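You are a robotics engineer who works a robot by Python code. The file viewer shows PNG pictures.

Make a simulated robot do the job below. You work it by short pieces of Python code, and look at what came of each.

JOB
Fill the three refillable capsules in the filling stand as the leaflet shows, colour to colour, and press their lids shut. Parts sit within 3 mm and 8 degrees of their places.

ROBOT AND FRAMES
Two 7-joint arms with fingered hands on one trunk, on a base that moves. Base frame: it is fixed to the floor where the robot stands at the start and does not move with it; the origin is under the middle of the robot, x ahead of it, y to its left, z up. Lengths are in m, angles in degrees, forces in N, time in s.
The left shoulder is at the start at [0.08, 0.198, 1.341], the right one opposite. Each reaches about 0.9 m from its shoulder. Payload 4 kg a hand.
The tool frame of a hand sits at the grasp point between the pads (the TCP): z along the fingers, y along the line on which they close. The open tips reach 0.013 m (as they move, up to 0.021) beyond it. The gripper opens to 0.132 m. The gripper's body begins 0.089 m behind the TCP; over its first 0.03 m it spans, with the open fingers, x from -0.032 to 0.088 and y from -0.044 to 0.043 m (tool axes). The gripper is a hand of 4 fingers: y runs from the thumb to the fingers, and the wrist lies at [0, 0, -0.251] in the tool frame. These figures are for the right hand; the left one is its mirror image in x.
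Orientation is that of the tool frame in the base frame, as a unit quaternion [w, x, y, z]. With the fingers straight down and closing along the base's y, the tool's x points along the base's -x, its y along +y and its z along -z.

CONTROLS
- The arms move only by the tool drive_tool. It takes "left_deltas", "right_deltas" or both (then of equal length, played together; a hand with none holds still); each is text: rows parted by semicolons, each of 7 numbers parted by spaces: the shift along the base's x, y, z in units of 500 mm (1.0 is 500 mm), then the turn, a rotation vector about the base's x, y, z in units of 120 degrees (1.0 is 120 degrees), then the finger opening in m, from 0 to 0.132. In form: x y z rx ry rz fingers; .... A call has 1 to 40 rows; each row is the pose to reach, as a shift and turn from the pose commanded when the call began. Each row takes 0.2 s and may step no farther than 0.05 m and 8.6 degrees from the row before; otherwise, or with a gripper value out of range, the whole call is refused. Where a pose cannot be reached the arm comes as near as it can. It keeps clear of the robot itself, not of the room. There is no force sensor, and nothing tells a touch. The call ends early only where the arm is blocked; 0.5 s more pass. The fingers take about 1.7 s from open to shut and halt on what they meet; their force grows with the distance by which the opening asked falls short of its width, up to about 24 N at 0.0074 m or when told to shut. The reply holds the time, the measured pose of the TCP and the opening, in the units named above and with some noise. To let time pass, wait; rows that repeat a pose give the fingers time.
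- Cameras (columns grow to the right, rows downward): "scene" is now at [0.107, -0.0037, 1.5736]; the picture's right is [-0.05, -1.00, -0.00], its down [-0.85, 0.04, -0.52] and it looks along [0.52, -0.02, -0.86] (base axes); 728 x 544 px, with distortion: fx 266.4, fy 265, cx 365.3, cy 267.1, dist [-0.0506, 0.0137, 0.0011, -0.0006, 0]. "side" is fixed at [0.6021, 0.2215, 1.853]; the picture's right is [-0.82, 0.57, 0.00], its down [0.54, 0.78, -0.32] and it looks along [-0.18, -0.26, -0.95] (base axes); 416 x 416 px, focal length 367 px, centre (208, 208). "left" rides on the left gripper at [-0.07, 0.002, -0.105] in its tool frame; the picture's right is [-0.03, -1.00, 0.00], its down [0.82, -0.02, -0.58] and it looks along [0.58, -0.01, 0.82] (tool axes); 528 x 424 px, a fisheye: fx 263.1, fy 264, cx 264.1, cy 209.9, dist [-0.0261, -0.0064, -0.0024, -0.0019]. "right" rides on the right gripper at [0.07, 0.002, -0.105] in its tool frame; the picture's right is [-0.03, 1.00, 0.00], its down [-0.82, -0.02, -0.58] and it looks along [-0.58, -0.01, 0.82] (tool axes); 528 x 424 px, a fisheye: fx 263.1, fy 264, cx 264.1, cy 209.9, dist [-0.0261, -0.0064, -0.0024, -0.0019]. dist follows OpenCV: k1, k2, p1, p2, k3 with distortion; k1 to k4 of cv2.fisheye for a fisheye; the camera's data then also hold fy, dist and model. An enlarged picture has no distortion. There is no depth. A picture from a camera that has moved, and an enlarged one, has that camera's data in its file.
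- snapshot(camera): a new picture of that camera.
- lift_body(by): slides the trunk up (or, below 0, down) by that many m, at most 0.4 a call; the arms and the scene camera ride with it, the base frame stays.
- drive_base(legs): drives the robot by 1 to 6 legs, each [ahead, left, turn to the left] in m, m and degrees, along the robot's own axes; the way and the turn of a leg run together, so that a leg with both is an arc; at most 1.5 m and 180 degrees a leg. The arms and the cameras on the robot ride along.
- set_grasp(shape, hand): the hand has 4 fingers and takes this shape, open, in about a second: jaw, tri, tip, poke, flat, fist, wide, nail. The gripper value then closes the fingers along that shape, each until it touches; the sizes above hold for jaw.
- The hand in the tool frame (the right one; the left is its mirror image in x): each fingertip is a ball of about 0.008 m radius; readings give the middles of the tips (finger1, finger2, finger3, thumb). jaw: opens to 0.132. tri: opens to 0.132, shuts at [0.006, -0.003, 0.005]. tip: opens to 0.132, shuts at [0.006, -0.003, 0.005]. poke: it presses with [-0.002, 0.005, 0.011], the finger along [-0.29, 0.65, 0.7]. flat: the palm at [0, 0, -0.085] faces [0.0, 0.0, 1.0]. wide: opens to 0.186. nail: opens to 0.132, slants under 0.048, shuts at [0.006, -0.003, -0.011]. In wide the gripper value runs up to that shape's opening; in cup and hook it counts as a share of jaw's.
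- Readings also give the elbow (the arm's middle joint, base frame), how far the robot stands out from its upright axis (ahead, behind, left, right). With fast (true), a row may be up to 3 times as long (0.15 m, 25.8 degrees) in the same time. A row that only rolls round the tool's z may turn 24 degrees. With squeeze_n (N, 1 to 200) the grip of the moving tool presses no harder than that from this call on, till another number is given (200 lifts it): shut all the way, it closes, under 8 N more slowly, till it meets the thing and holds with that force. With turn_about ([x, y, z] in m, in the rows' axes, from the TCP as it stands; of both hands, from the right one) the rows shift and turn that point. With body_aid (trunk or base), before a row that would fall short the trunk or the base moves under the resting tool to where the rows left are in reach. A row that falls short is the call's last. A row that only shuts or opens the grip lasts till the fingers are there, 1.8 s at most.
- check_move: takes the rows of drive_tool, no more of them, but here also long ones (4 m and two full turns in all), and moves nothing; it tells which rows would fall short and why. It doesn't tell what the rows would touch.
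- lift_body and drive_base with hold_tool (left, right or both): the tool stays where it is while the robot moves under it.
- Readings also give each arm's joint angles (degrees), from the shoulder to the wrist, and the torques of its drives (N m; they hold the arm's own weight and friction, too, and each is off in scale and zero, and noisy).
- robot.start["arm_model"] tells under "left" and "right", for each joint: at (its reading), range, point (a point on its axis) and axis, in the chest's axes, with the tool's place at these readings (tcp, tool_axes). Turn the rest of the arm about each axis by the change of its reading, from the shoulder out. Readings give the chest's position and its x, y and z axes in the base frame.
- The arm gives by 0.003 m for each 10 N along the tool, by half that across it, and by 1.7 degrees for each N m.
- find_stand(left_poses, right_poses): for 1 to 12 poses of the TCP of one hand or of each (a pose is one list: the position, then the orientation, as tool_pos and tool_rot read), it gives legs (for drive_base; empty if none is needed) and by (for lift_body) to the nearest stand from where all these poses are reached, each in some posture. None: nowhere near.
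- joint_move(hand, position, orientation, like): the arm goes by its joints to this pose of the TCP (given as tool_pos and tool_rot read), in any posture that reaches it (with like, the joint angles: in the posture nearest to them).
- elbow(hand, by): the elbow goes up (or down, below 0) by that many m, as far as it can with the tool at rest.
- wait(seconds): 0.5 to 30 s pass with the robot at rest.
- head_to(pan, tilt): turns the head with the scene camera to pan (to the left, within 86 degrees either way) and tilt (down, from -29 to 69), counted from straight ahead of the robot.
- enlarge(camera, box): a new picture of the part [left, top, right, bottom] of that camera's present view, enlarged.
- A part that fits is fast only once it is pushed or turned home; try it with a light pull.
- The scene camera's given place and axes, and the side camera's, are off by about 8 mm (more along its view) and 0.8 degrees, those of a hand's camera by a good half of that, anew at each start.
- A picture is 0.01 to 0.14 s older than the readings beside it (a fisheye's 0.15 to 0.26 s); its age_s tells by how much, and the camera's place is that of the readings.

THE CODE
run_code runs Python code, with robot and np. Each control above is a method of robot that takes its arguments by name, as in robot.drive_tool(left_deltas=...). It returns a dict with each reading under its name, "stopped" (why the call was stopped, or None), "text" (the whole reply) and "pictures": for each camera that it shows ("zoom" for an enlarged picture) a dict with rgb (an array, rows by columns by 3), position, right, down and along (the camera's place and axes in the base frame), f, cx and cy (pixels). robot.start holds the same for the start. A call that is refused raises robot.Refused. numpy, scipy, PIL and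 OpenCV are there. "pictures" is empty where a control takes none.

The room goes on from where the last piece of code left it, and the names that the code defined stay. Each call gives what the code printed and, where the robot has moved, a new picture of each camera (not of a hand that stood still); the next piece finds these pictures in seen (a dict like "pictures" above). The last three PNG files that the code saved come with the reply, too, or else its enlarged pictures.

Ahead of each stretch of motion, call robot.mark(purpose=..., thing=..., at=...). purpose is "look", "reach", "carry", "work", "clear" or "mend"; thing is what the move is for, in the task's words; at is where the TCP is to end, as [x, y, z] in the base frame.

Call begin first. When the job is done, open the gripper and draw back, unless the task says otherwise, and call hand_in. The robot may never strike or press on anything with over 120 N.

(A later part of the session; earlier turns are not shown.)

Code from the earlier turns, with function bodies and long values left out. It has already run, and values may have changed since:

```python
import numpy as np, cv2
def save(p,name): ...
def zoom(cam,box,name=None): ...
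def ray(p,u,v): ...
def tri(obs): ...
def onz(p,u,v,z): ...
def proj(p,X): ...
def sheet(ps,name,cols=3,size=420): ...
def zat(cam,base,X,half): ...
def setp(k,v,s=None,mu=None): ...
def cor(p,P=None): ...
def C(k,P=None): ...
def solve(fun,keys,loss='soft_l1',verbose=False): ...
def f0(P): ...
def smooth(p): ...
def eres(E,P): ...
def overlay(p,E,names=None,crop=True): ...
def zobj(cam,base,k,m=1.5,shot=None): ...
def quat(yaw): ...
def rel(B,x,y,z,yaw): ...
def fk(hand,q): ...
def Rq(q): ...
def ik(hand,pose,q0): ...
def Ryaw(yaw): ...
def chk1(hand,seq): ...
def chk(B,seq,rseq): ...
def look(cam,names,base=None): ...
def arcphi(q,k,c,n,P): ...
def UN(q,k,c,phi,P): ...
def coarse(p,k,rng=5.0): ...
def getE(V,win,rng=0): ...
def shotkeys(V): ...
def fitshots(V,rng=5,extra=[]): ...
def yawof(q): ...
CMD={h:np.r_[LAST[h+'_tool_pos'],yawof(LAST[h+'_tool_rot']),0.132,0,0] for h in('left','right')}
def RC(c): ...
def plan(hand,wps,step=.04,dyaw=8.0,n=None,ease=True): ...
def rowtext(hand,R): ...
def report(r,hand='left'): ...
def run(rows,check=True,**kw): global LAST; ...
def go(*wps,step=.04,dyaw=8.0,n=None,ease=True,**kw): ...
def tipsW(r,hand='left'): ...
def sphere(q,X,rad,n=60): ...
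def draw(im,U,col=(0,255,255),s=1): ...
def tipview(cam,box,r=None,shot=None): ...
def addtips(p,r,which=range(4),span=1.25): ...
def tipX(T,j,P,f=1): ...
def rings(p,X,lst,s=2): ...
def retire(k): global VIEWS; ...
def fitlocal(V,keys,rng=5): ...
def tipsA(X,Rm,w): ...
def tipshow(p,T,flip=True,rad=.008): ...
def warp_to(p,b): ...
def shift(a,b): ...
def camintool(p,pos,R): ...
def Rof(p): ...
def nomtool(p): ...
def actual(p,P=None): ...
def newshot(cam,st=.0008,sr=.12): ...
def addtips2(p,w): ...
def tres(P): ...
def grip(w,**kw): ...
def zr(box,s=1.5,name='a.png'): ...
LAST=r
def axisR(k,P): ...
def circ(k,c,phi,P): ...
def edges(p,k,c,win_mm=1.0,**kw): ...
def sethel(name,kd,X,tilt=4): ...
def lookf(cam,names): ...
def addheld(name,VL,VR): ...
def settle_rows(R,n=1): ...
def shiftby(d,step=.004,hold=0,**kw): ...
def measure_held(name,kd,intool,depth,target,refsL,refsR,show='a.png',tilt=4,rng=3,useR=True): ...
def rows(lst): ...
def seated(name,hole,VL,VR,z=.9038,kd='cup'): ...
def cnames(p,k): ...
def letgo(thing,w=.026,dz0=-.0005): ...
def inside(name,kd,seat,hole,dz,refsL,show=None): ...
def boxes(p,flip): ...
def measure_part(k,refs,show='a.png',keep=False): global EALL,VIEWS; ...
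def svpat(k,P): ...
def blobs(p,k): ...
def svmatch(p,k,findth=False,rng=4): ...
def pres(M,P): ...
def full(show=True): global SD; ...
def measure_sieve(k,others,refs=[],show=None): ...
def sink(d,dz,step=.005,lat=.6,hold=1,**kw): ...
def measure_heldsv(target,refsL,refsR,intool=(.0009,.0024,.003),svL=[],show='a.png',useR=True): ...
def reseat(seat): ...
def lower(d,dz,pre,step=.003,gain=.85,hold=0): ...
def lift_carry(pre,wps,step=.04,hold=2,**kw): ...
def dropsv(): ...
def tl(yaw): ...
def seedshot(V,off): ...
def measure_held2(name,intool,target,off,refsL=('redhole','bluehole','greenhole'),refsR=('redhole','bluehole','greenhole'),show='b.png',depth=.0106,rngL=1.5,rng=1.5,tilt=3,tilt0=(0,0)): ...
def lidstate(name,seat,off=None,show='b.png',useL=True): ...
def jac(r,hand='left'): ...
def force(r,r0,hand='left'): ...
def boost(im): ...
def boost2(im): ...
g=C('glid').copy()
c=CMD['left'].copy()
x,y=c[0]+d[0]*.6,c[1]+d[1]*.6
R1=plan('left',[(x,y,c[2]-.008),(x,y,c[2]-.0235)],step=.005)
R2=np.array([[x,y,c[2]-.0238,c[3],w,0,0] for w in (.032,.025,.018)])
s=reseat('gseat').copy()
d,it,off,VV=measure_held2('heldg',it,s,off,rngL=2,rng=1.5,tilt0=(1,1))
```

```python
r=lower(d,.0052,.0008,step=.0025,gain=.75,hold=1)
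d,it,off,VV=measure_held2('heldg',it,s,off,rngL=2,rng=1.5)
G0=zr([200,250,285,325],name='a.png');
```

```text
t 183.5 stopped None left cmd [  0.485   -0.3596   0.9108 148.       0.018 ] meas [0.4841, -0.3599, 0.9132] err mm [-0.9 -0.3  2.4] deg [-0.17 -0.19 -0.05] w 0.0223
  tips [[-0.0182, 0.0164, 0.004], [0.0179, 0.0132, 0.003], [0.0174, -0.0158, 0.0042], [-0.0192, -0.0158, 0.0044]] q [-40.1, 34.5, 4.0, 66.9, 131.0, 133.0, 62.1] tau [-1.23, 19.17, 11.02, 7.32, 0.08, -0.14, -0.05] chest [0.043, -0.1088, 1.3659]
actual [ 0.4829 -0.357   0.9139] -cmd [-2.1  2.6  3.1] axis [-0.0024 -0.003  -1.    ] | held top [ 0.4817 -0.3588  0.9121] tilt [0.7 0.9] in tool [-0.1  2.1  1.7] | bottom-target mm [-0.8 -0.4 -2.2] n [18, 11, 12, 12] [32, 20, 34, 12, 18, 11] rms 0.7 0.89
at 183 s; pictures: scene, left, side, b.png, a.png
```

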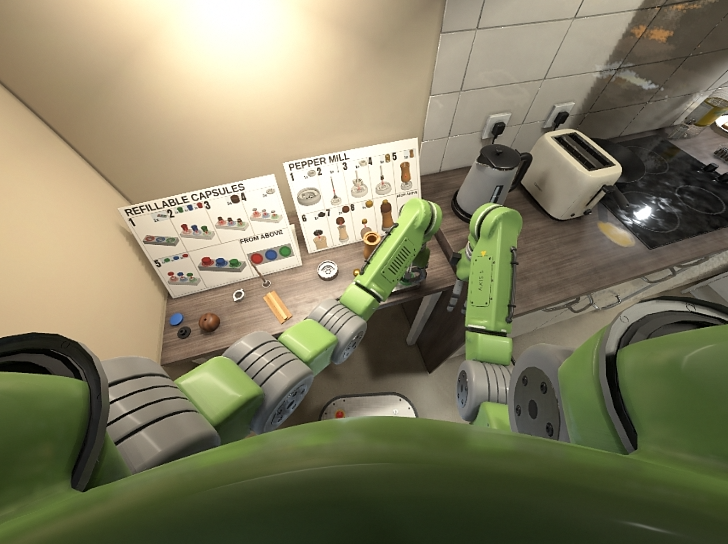

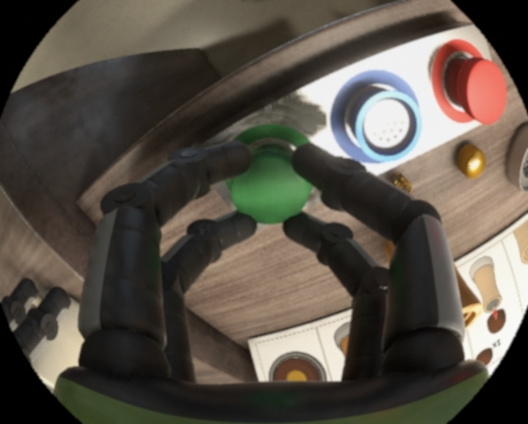

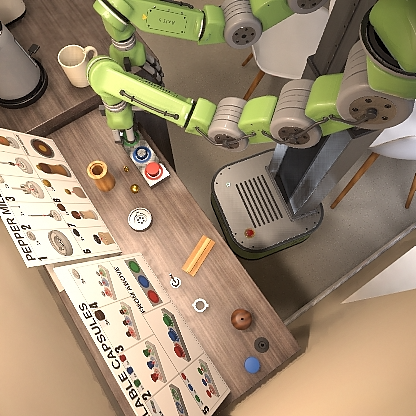

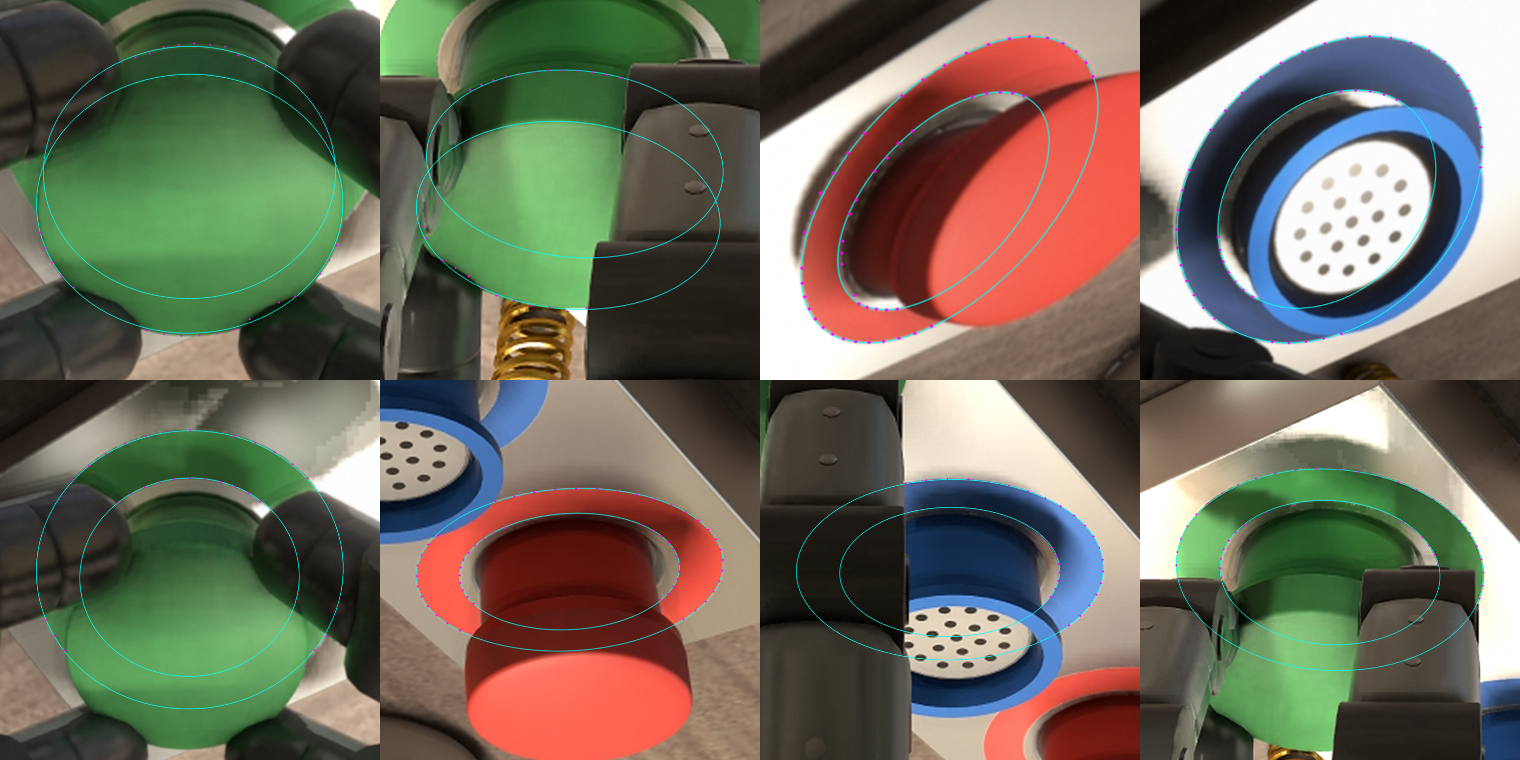

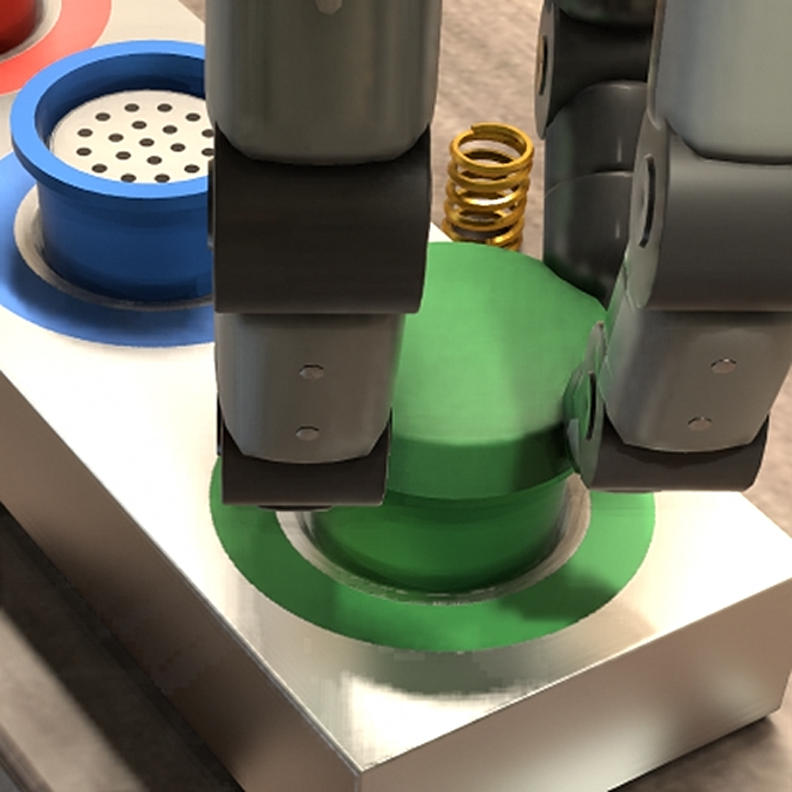

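```python
c=CMD['left'].copy()
robot.mark(purpose='reach',thing='green lid (to press it shut)',at=[float(c[0]),float(c[1]),float(c[2]+.0175)])
r=run({'left':rows([(0,0,0,.023),(0,0,0,.028),(0,0,.007,.028),(0,0,.015,.028),(0,0,.0175,.02),(0,0,.0175,.008),(0,0,.0175,0.0)])},squeeze_n=10); r0=r
off=lidstate('heldg','gseat',off)
G1=zr([200,250,285,325],name='a.png');
```

```text
t 185.6 stopped None left cmd [  0.485   -0.3596   0.9283 148.       0.    ] meas [0.4842, -0.3584, 0.9309] err mm [-0.8  1.2  2.6] deg [-0.17 -0.19 -0.05] w 0.022
  tips [[-0.0182, 0.0164, 0.004], [0.0184, 0.0097, 0.0022], [0.0174, -0.0158, 0.0042], [-0.0188, -0.0147, 0.0023]] q [-40.0, 33.9, 6.2, 67.9, 127.6, 137.8, 58.7] tau [-1.21, 19.81, 12.19, 8.18, 0.07, -0.19, 0.0] chest [0.0433, -0.1091, 1.3659]
actual [ 0.4832 -0.3561  0.9301] -cmd [-1.8  3.5  1.8] axis [ 0.0002 -0.0021 -1.    ] grasp centre - seat [ 0.4 -0.4 26.4] [32, 11, 42, 12, 9, 12]
heldg top - seat [-1.4  -0.79  9.25] tilt [-0.7  2.3] [7, 13, 2, 22] rms 0.77
at 186 s; pictures: scene, left, side, b.png, a.png
```

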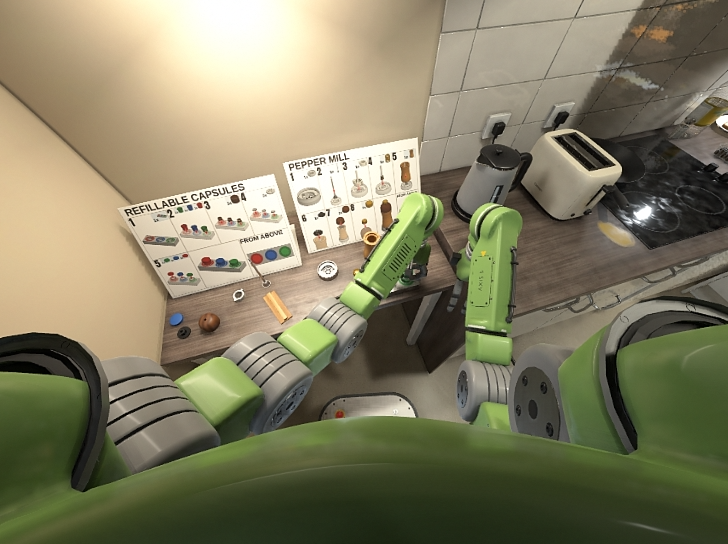

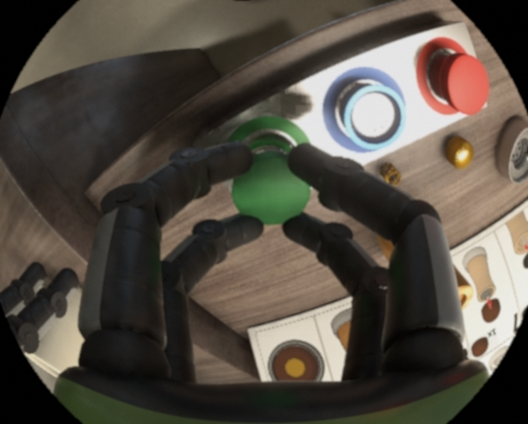

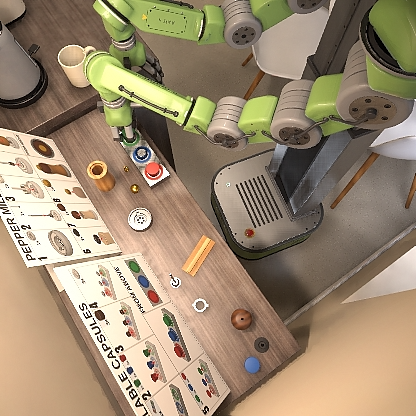

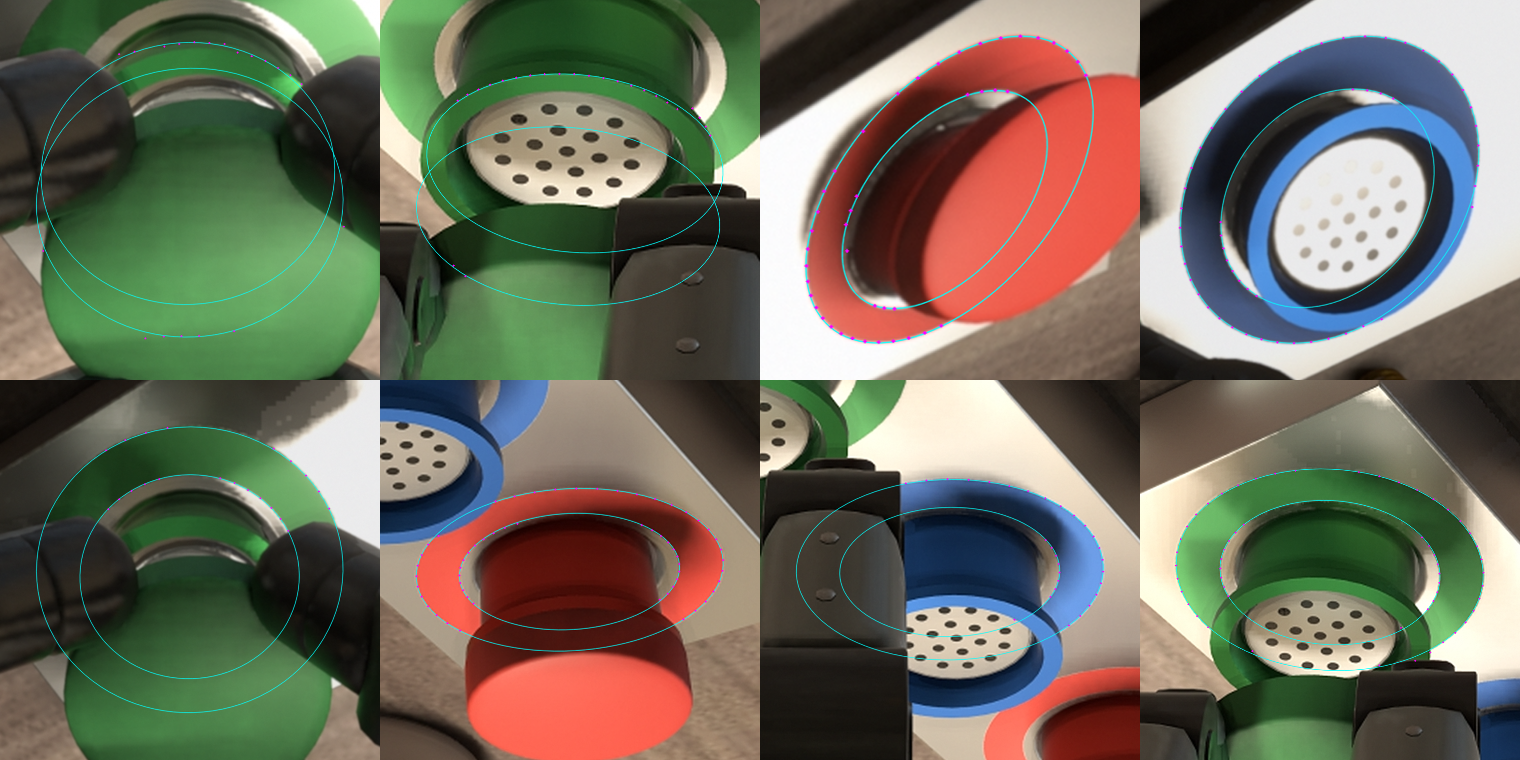

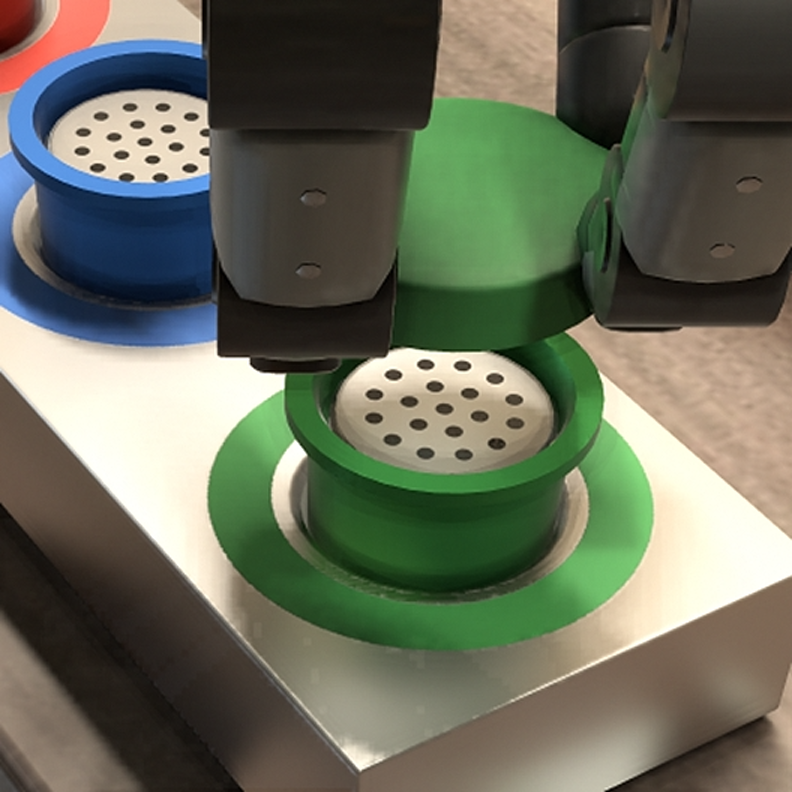

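```python
d,it,off,VV=measure_held2('heldg',it,s,off,rngL=2,rng=2.5,tilt=5)
print(LAST['text'][:1500])
```

```text
actual [ 0.4832 -0.3561  0.9301] -cmd [-1.8  3.6  1.8] axis [ 0.0003 -0.0023 -1.    ] | held top [ 0.4821 -0.357   0.9295] tilt [-1.3  1. ] in tool [-0.5  1.3  0.7] | bottom-target mm [-0.4  1.  15.1] n [16, 8, 11, 14] [32, 10, 42, 13, 9, 14] rms 0.55 0.63
time: 185.6
left_tool_pos: [0.4842, -0.3584, 0.9309]
left_tool_rot: [0.001, 0.961, -0.276, 0.002]
left_width: 0.022
left_shape: jaw
left_fingertips: [[-0.0182, 0.0164, 0.004], [0.0184, 0.0097, 0.0022], [0.0174, -0.0158, 0.0042], [-0.0188, -0.0147, 0.0023]]
left_joint angles: [-40.0, 33.9, 6.2, 67.9, 127.6, 137.8, 58.7]
left_joint torques: [-1.21, 19.81, 12.19, 8.18, 0.07, -0.19, 0.0]
left_elbow: [0.3022, -0.1156, 1.1216]
right_tool_pos: [0.3833, -0.4679, 0.9611]
right_tool_rot: [0.0, -0.5, 0.866, 0.002]
right_width: 0.1321
right_shape: jaw
right_fingertips: [[0.0189, 0.074, 0.0044], [-0.0177, 0.0738, 0.0049], [-0.0183, -0.074, 0.0047], [0.0173, -0.0746, 0.0055]]
right_joint angles: [12.8, -34.9, 78.9, 68.1, 120.9, 146.7, -55.1]
right_joint torques: [0.13, 5.94, 11.85, 6.65, -0.01, 0.02, 0.05]
right_elbow: [0.1177, -0.337, 1.1357]
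left joints allow a turn about the tool's z of: [240.0, -110.0]
trunk travel left (down, up): [-0.776, 0.064]
robot x, y, heading: [0.0419, -0.1068, -13.1]
stands out: [0.539, 0.275, 0.292, 0.368]
chest position: [0.0433, -0.1091, 1.3659]
chest axes: [[0.9741, -0.2262, -0.002], [0.2262, 0.9741, 0.0012], [0.0016, -0.0016, 1.0]]
head pan, tilt: [-2.6, 58.8]
at 186 s; pictures: b.png
```

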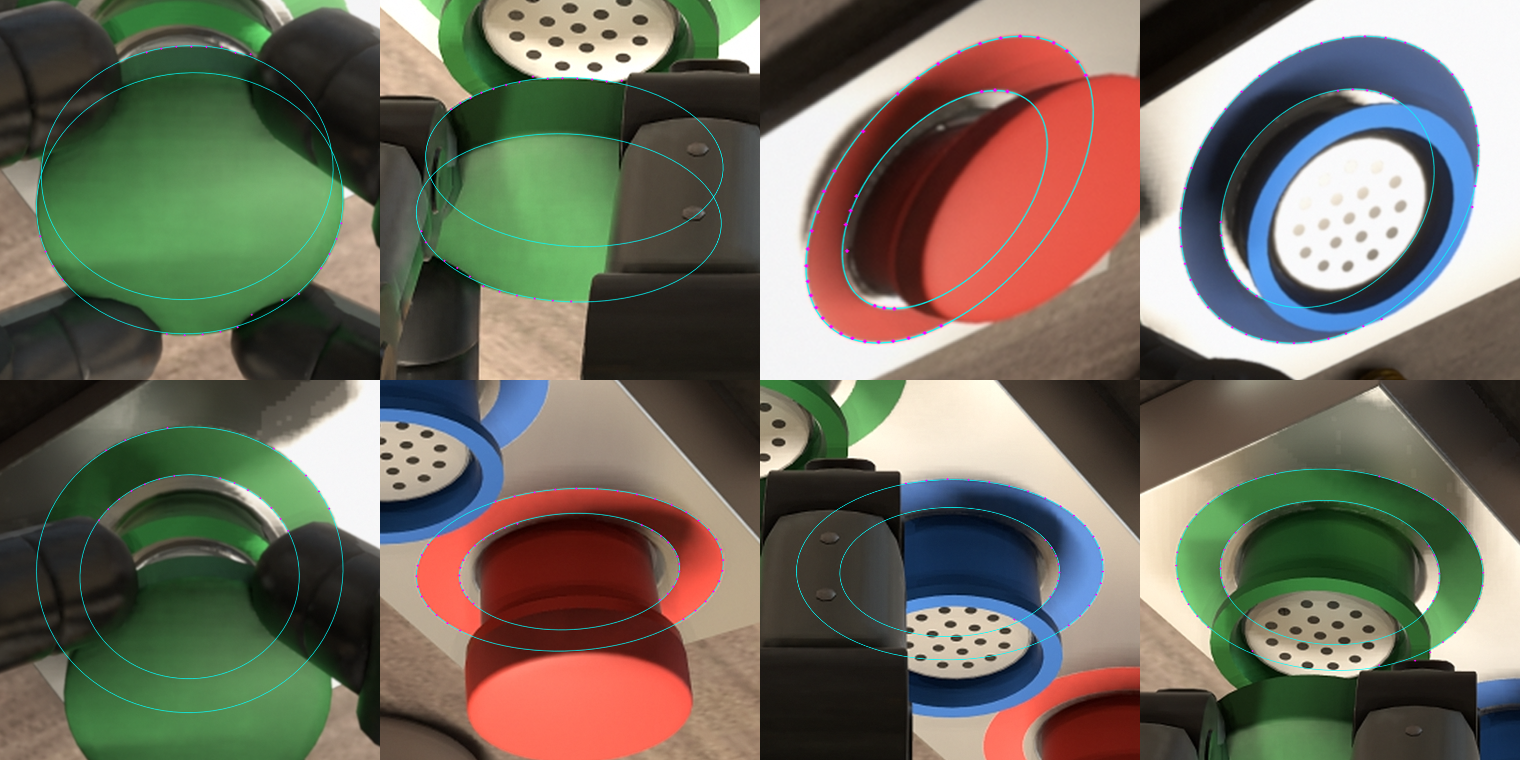

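```python
c=CMD['left'].copy()
robot.mark(purpose='mend',thing='green lid',at=[float(c[0]+.0004),float(c[1]-.0003),.9097])
r=run({'left':rows([(.0004,-.0003,-.002,.018),(.0004,-.0003,-.006,.018),(.0004,-.0003,-.010,.018),(.0004,-.0003,-.013,.018),(.0004,-.0003,-.013,.018)])},squeeze_n=7)
d,it,off,VV=measure_held2('heldg',it,s,off,rngL=2,rng=2,tilt=4)
zr([200,250,285,325],name='a.png');
```

```text
t 186.9 stopped None left cmd [  0.4854  -0.3599   0.9153 148.       0.018 ] meas [0.4836, -0.3588, 0.9159] err mm [-1.8  1.1  0.6] deg [-0.14 -0.08 -0.05] w 0.0209
  tips [[-0.0182, 0.0164, 0.004], [0.018, 0.0111, 0.0028], [0.0174, -0.0158, 0.0042], [-0.0188, -0.0147, 0.0023]] q [-40.1, 34.2, 4.6, 67.2, 130.2, 134.1, 61.4] tau [-1.09, 19.46, 12.51, 8.57, 0.07, -0.12, -0.02] chest [0.0434, -0.1091, 1.3659]
actual [ 0.4823 -0.3569  0.9169] -cmd [-3.1  3.1  1.6] axis [-0.0022 -0.002  -1.    ] | held top [ 0.4807 -0.358   0.9153] tilt [-0.9 -0.4] in tool [-0.7  1.8  1.6] | bottom-target mm [-1.5 -0.   0.9] n [17, 10, 10, 14] [31, 19, 37, 13, 15, 10] rms 0.85 0.77
at 187 s; pictures: scene, left, side, b.png, a.png
```

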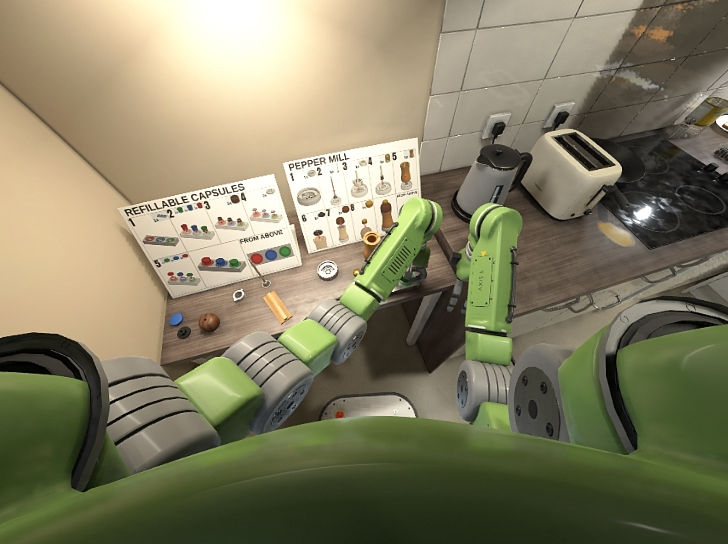

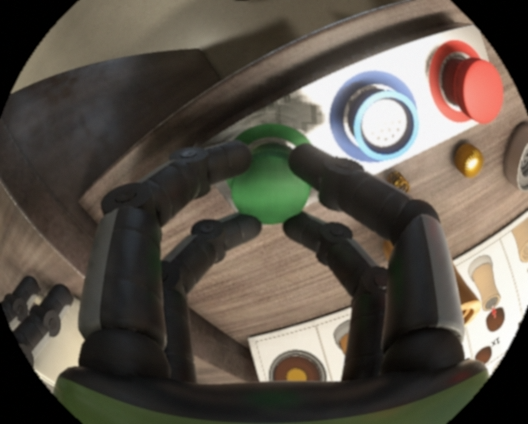

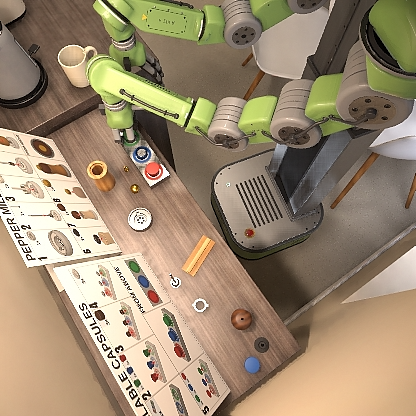

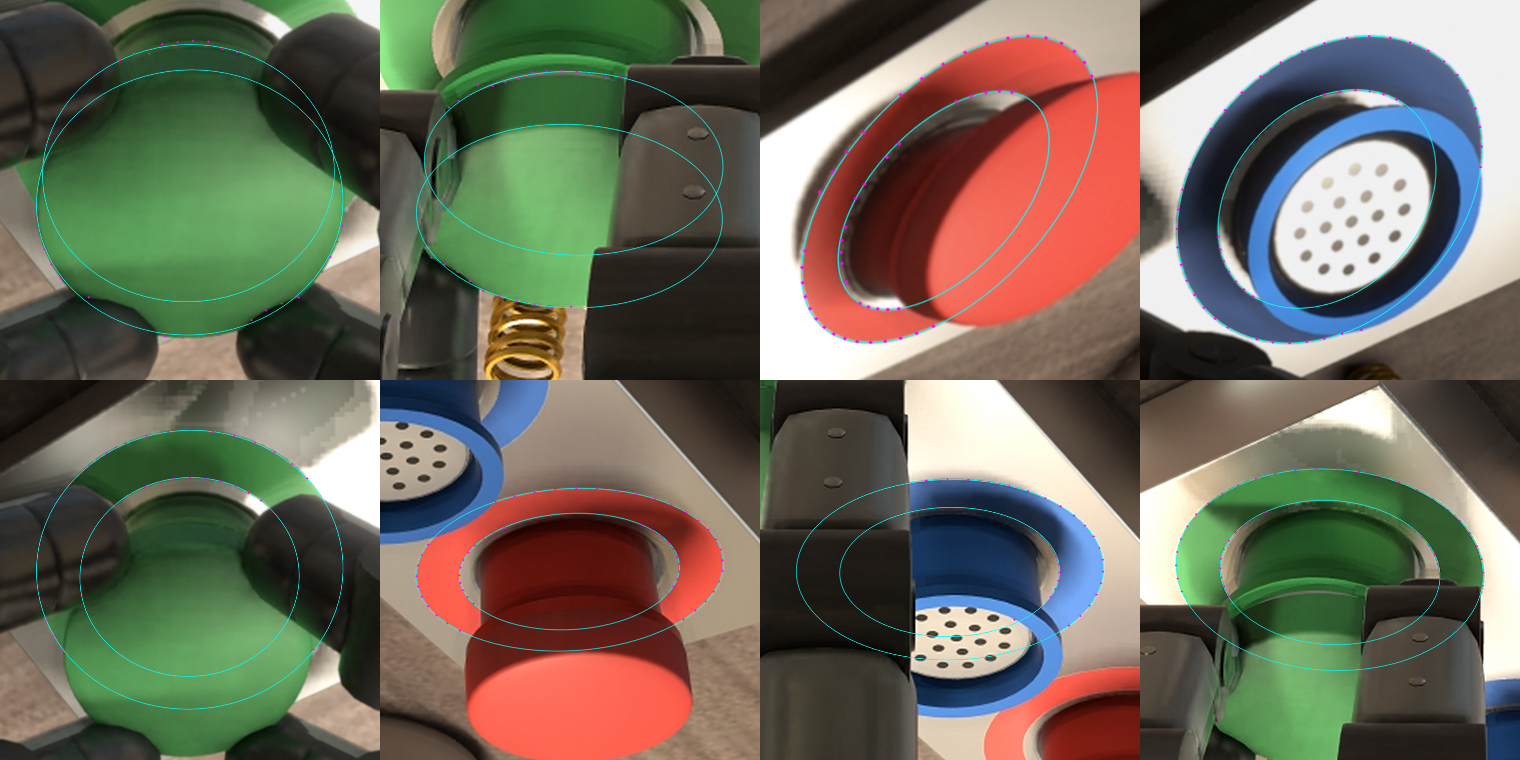

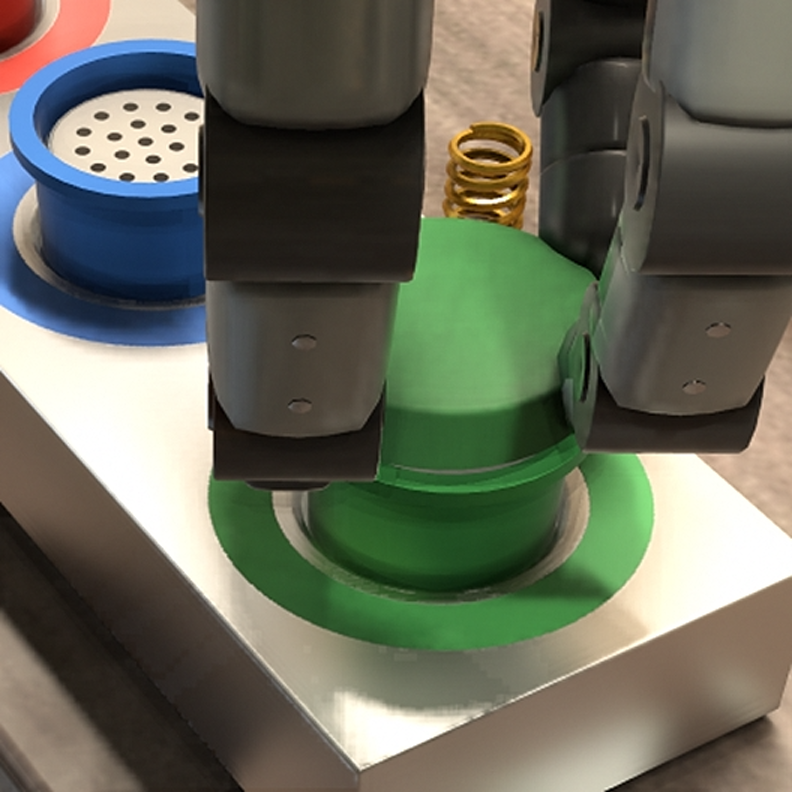

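```python
r=lower(d,.005,.0005,step=.0025,gain=.85,hold=1)
d,it,off,VV=measure_held2('heldg',it,s,off,rngL=2,rng=1.5)
G0=zr([200,250,285,325],name='a.png');
```

```text
t 188.5 stopped None left cmd [  0.4867  -0.3599   0.9103 148.       0.018 ] meas [0.4856, -0.3607, 0.913] err mm [-1.1 -0.8  2.7] deg [-0.17 -0.19 -0.05] w 0.0217
  tips [[-0.0179, 0.017, 0.0041], [0.0186, 0.0123, 0.0031], [0.0175, -0.0138, 0.0043], [-0.0188, -0.0147, 0.0023]] q [-39.9, 34.7, 4.0, 66.6, 131.2, 132.6, 62.2] tau [-0.06, 18.58, 11.55, 7.78, -0.14, -0.33, -0.02] chest [0.0419, -0.1082, 1.3657]
actual [ 0.4841 -0.3576  0.9134] -cmd [-2.5  2.4  3.1] axis [ 0.0005 -0.0029 -1.    ] | held top [ 0.4826 -0.3586  0.9123] tilt [0.6 0.8] in tool [-0.7  1.7  1.1] | bottom-target mm [ 0.1 -0.3 -2. ] n [16, 10, 12, 13] [32, 18, 37, 12, 16, 10] rms 0.68 0.61
at 188 s; pictures: scene, left, side, b.png, a.png
```

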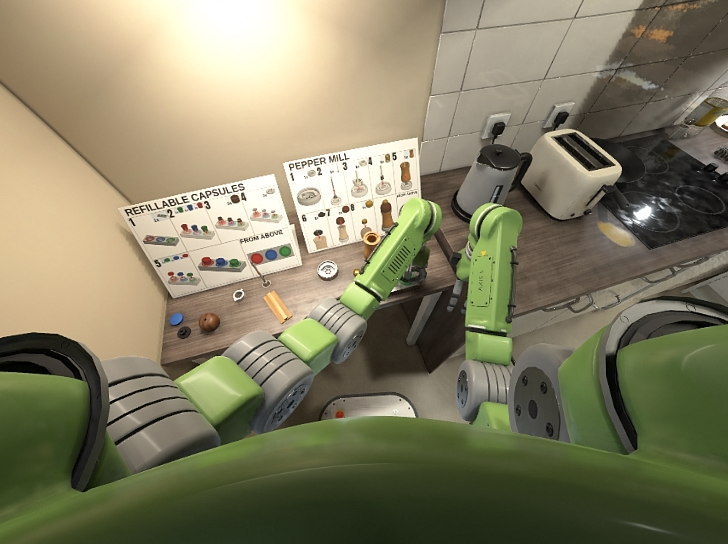

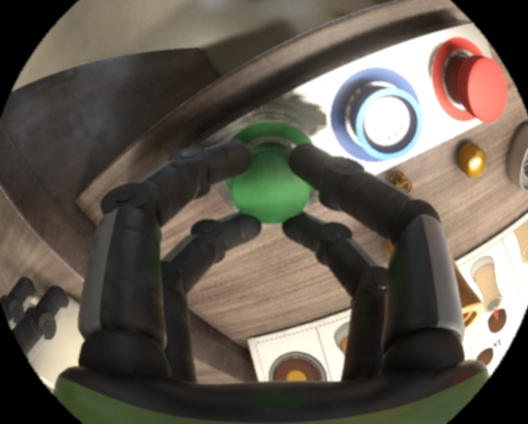

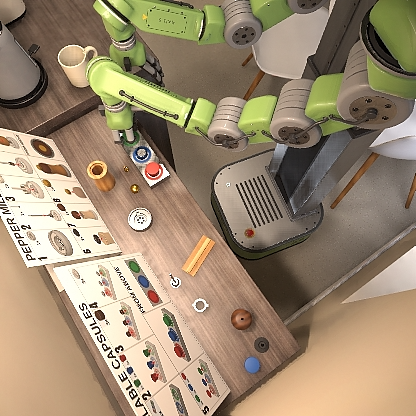

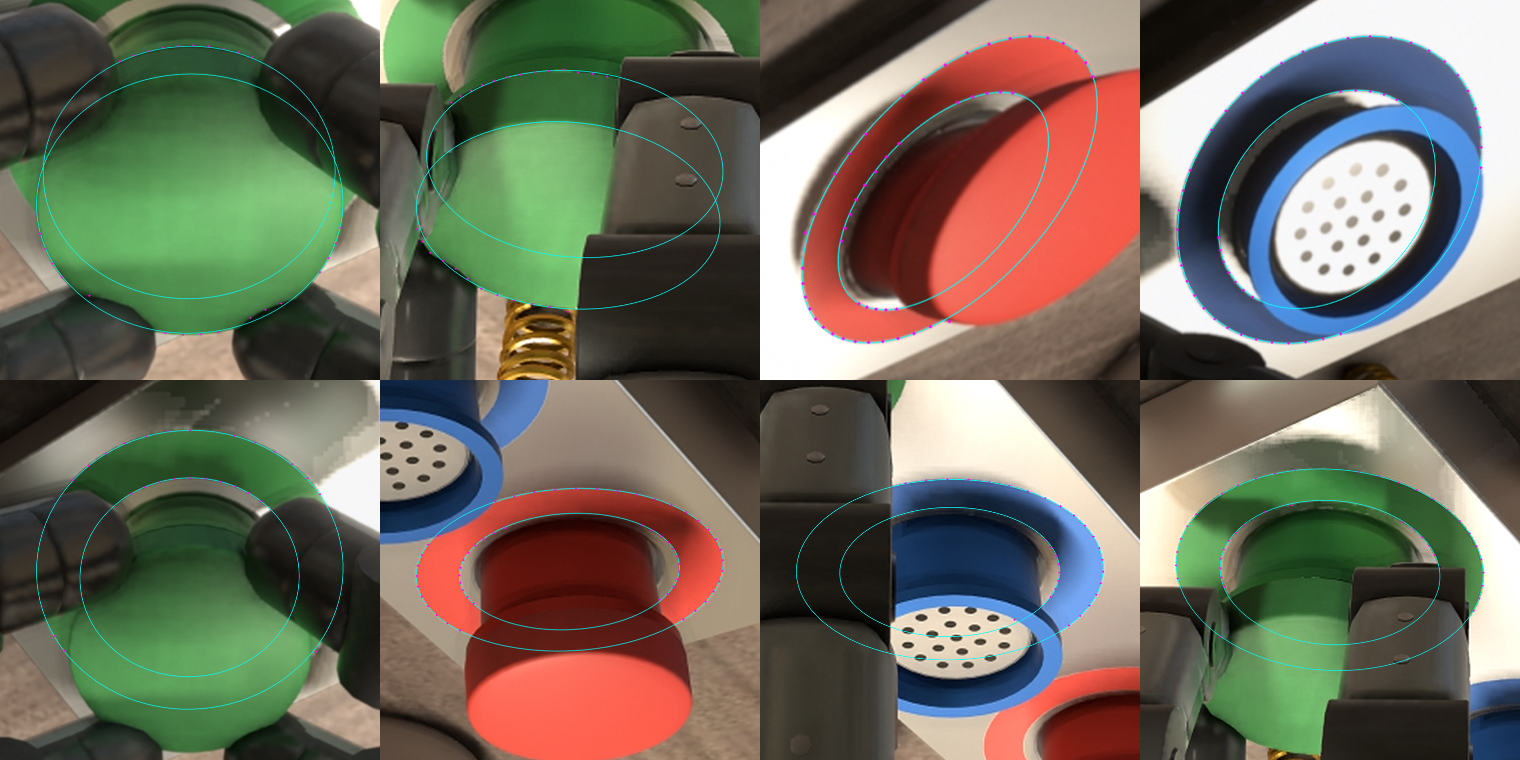

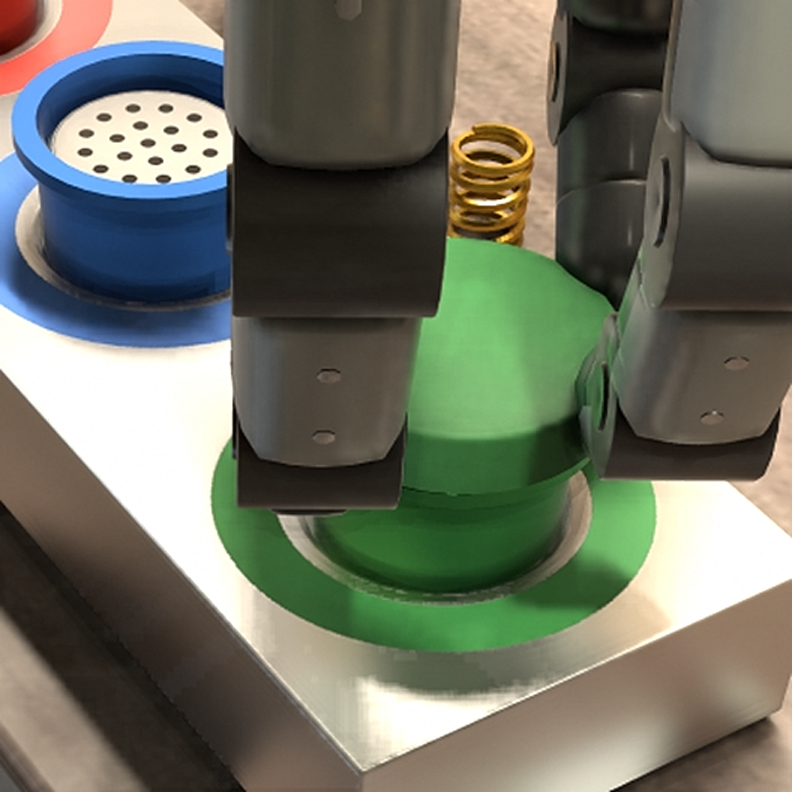

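```python
c=CMD['left'].copy()
robot.mark(purpose='clear',thing='green lid',at=[float(c[0]),float(c[1]),float(c[2])])
r=run({'left':rows([(0,0,0,.026),(0,0,0,.038)])},squeeze_n=10)
off=lidstate('heldg','gseat',off)
G1=zr([200,250,285,325],name='a.png');
```

```text
t 189.9 stopped None left cmd [  0.4867  -0.3599   0.9103 148.       0.038 ] meas [0.4856, -0.3593, 0.911] err mm [-1.1  0.6  0.7] deg [-0.17 -0.19 -0.05] w 0.0387
  tips [[-0.018, 0.0273, 0.0044], [0.0178, 0.0266, 0.0058], [0.0184, -0.0273, 0.0053], [-0.0192, -0.0263, 0.0052]] q [-40.0, 34.6, 4.0, 66.6, 131.3, 132.5, 62.3] tau [-1.14, 19.79, 12.18, 8.36, 0.1, -0.13, 0.01] chest [0.043, -0.1093, 1.3663]
actual [ 0.4845 -0.3569  0.9123] -cmd [-2.1  3.   2. ] axis [-0.0005 -0.0016 -1.    ] grasp centre - seat [ 1.7 -1.2  8.5] [33, 19, 29, 10, 19, 22]
heldg top - seat [-0.02 -0.16  8.45] tilt [-0.2 -0.4] [21, 17, 9, 14] rms 0.48
at 190 s; pictures: scene, left, side, b.png, a.png
```

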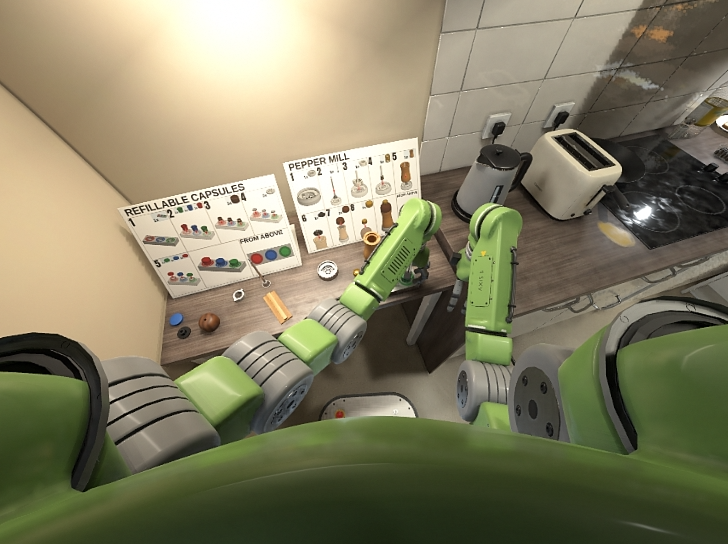

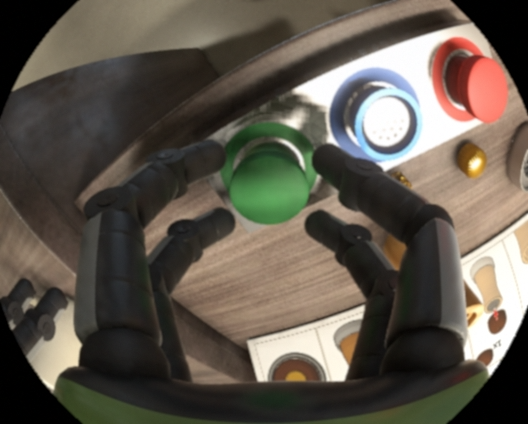

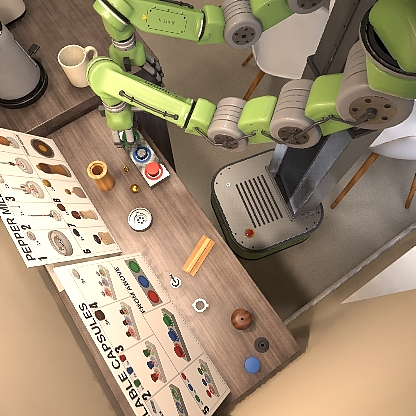

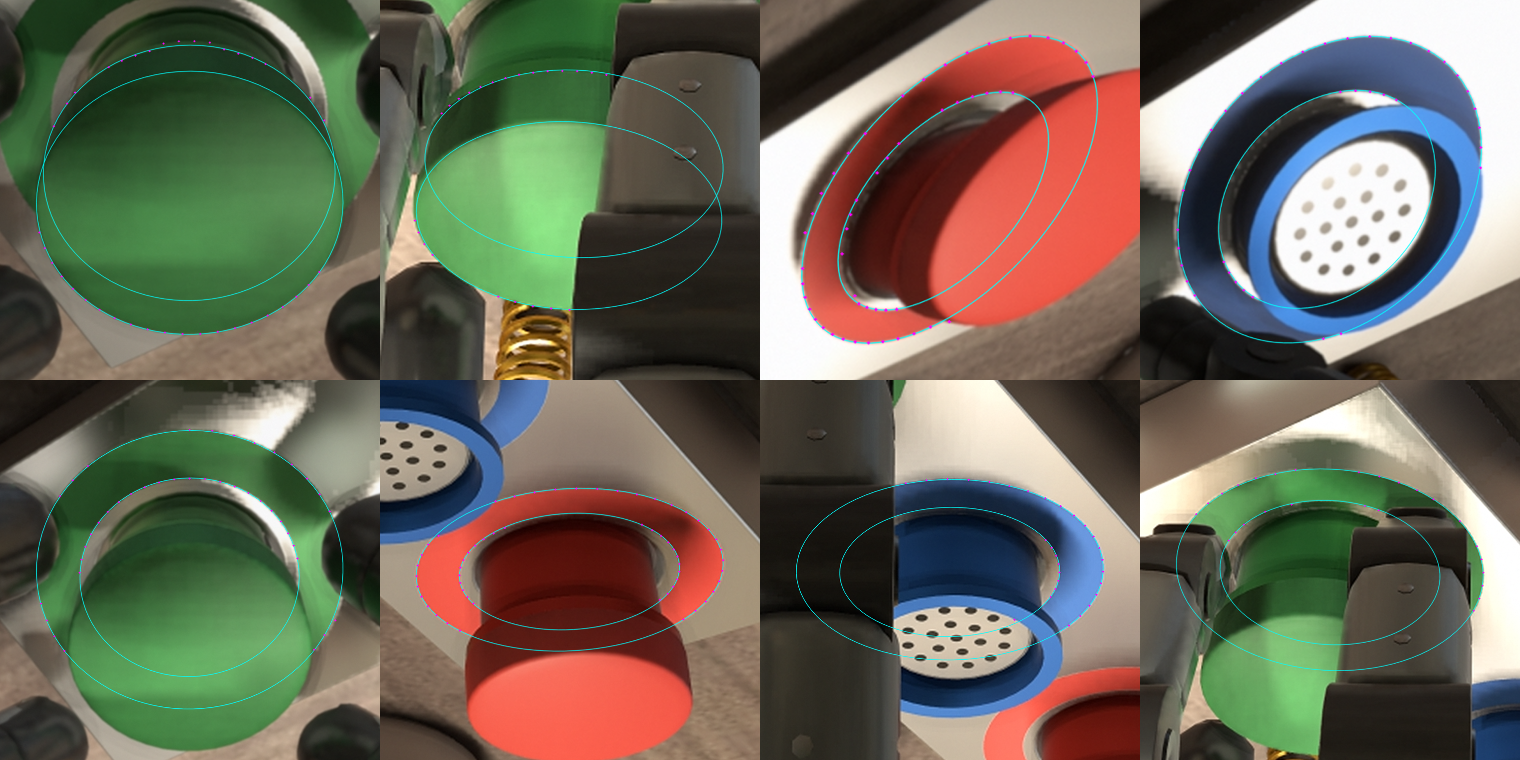

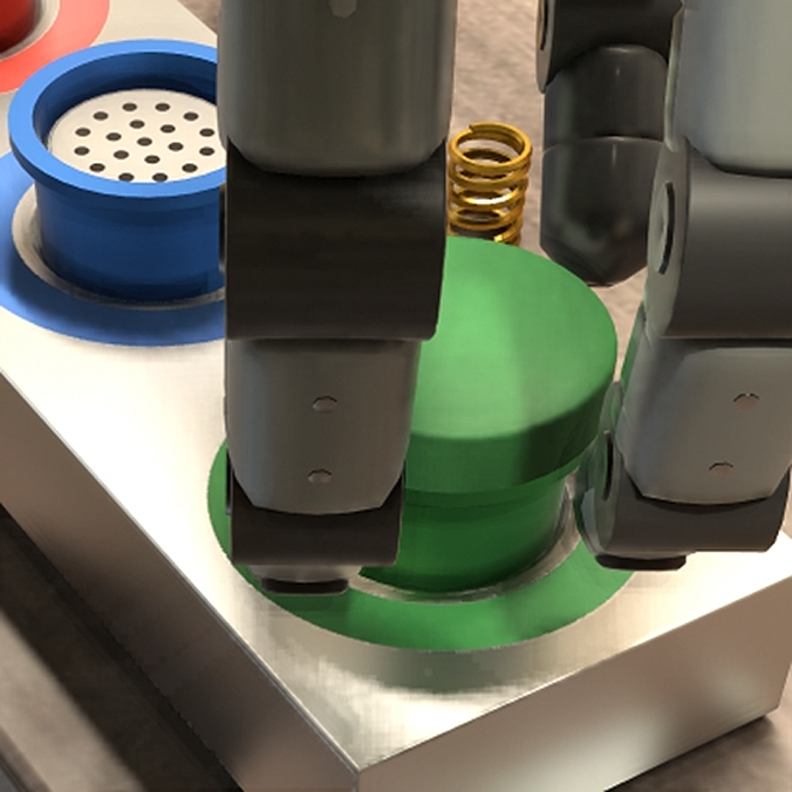

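```python
c=CMD['left'].copy()
robot.mark(purpose='reach',thing='green lid (to press it shut)',at=[float(c[0]-.0013),float(c[1]+.0004),float(c[2]+.0175)])
r=run({'left':rows([(-.0005,0,.006,.038),(-.001,0,.014,.038),(-.0013,.0004,.0178,.03),(-.0013,.0004,.0178,.015),(-.0013,.0004,.0178,0.0)])},squeeze_n=10); r0=r
off=lidstate('heldg','gseat',off)
G2=zr([200,250,285,325],name='a.png');
```

```text
t 192.7 stopped None left cmd [  0.4854  -0.3595   0.9281 148.       0.    ] meas [0.4855, -0.3601, 0.9275] err mm [ 0.1 -0.6 -0.6] deg [-0.17 -0.19 -0.05] w 0.0002
  tips [[-0.0184, 0.0072, 0.0048], [0.0182, 0.0062, 0.0049], [0.0175, -0.0062, 0.0049], [-0.0183, -0.0055, 0.0055]] q [-39.9, 33.9, 6.2, 67.7, 127.9, 137.3, 58.9] tau [-1.14, 19.99, 12.28, 8.13, 0.07, -0.15, -0.04] chest [0.043, -0.1093, 1.3663]
actual [ 0.484  -0.3559  0.929 ] -cmd [-1.4  3.6  0.9] axis [ 0.0004 -0.0022 -1.    ] grasp centre - seat [ 1.1 -0.2 25.2] [31, 12, 41, 13, 14, 11]
heldg top - seat [ 0.02 -0.2   8.42] tilt [0.2 0.2] [16, 4, 10, 22] rms 0.58
at 193 s; pictures: scene, left, side, b.png, a.png
```

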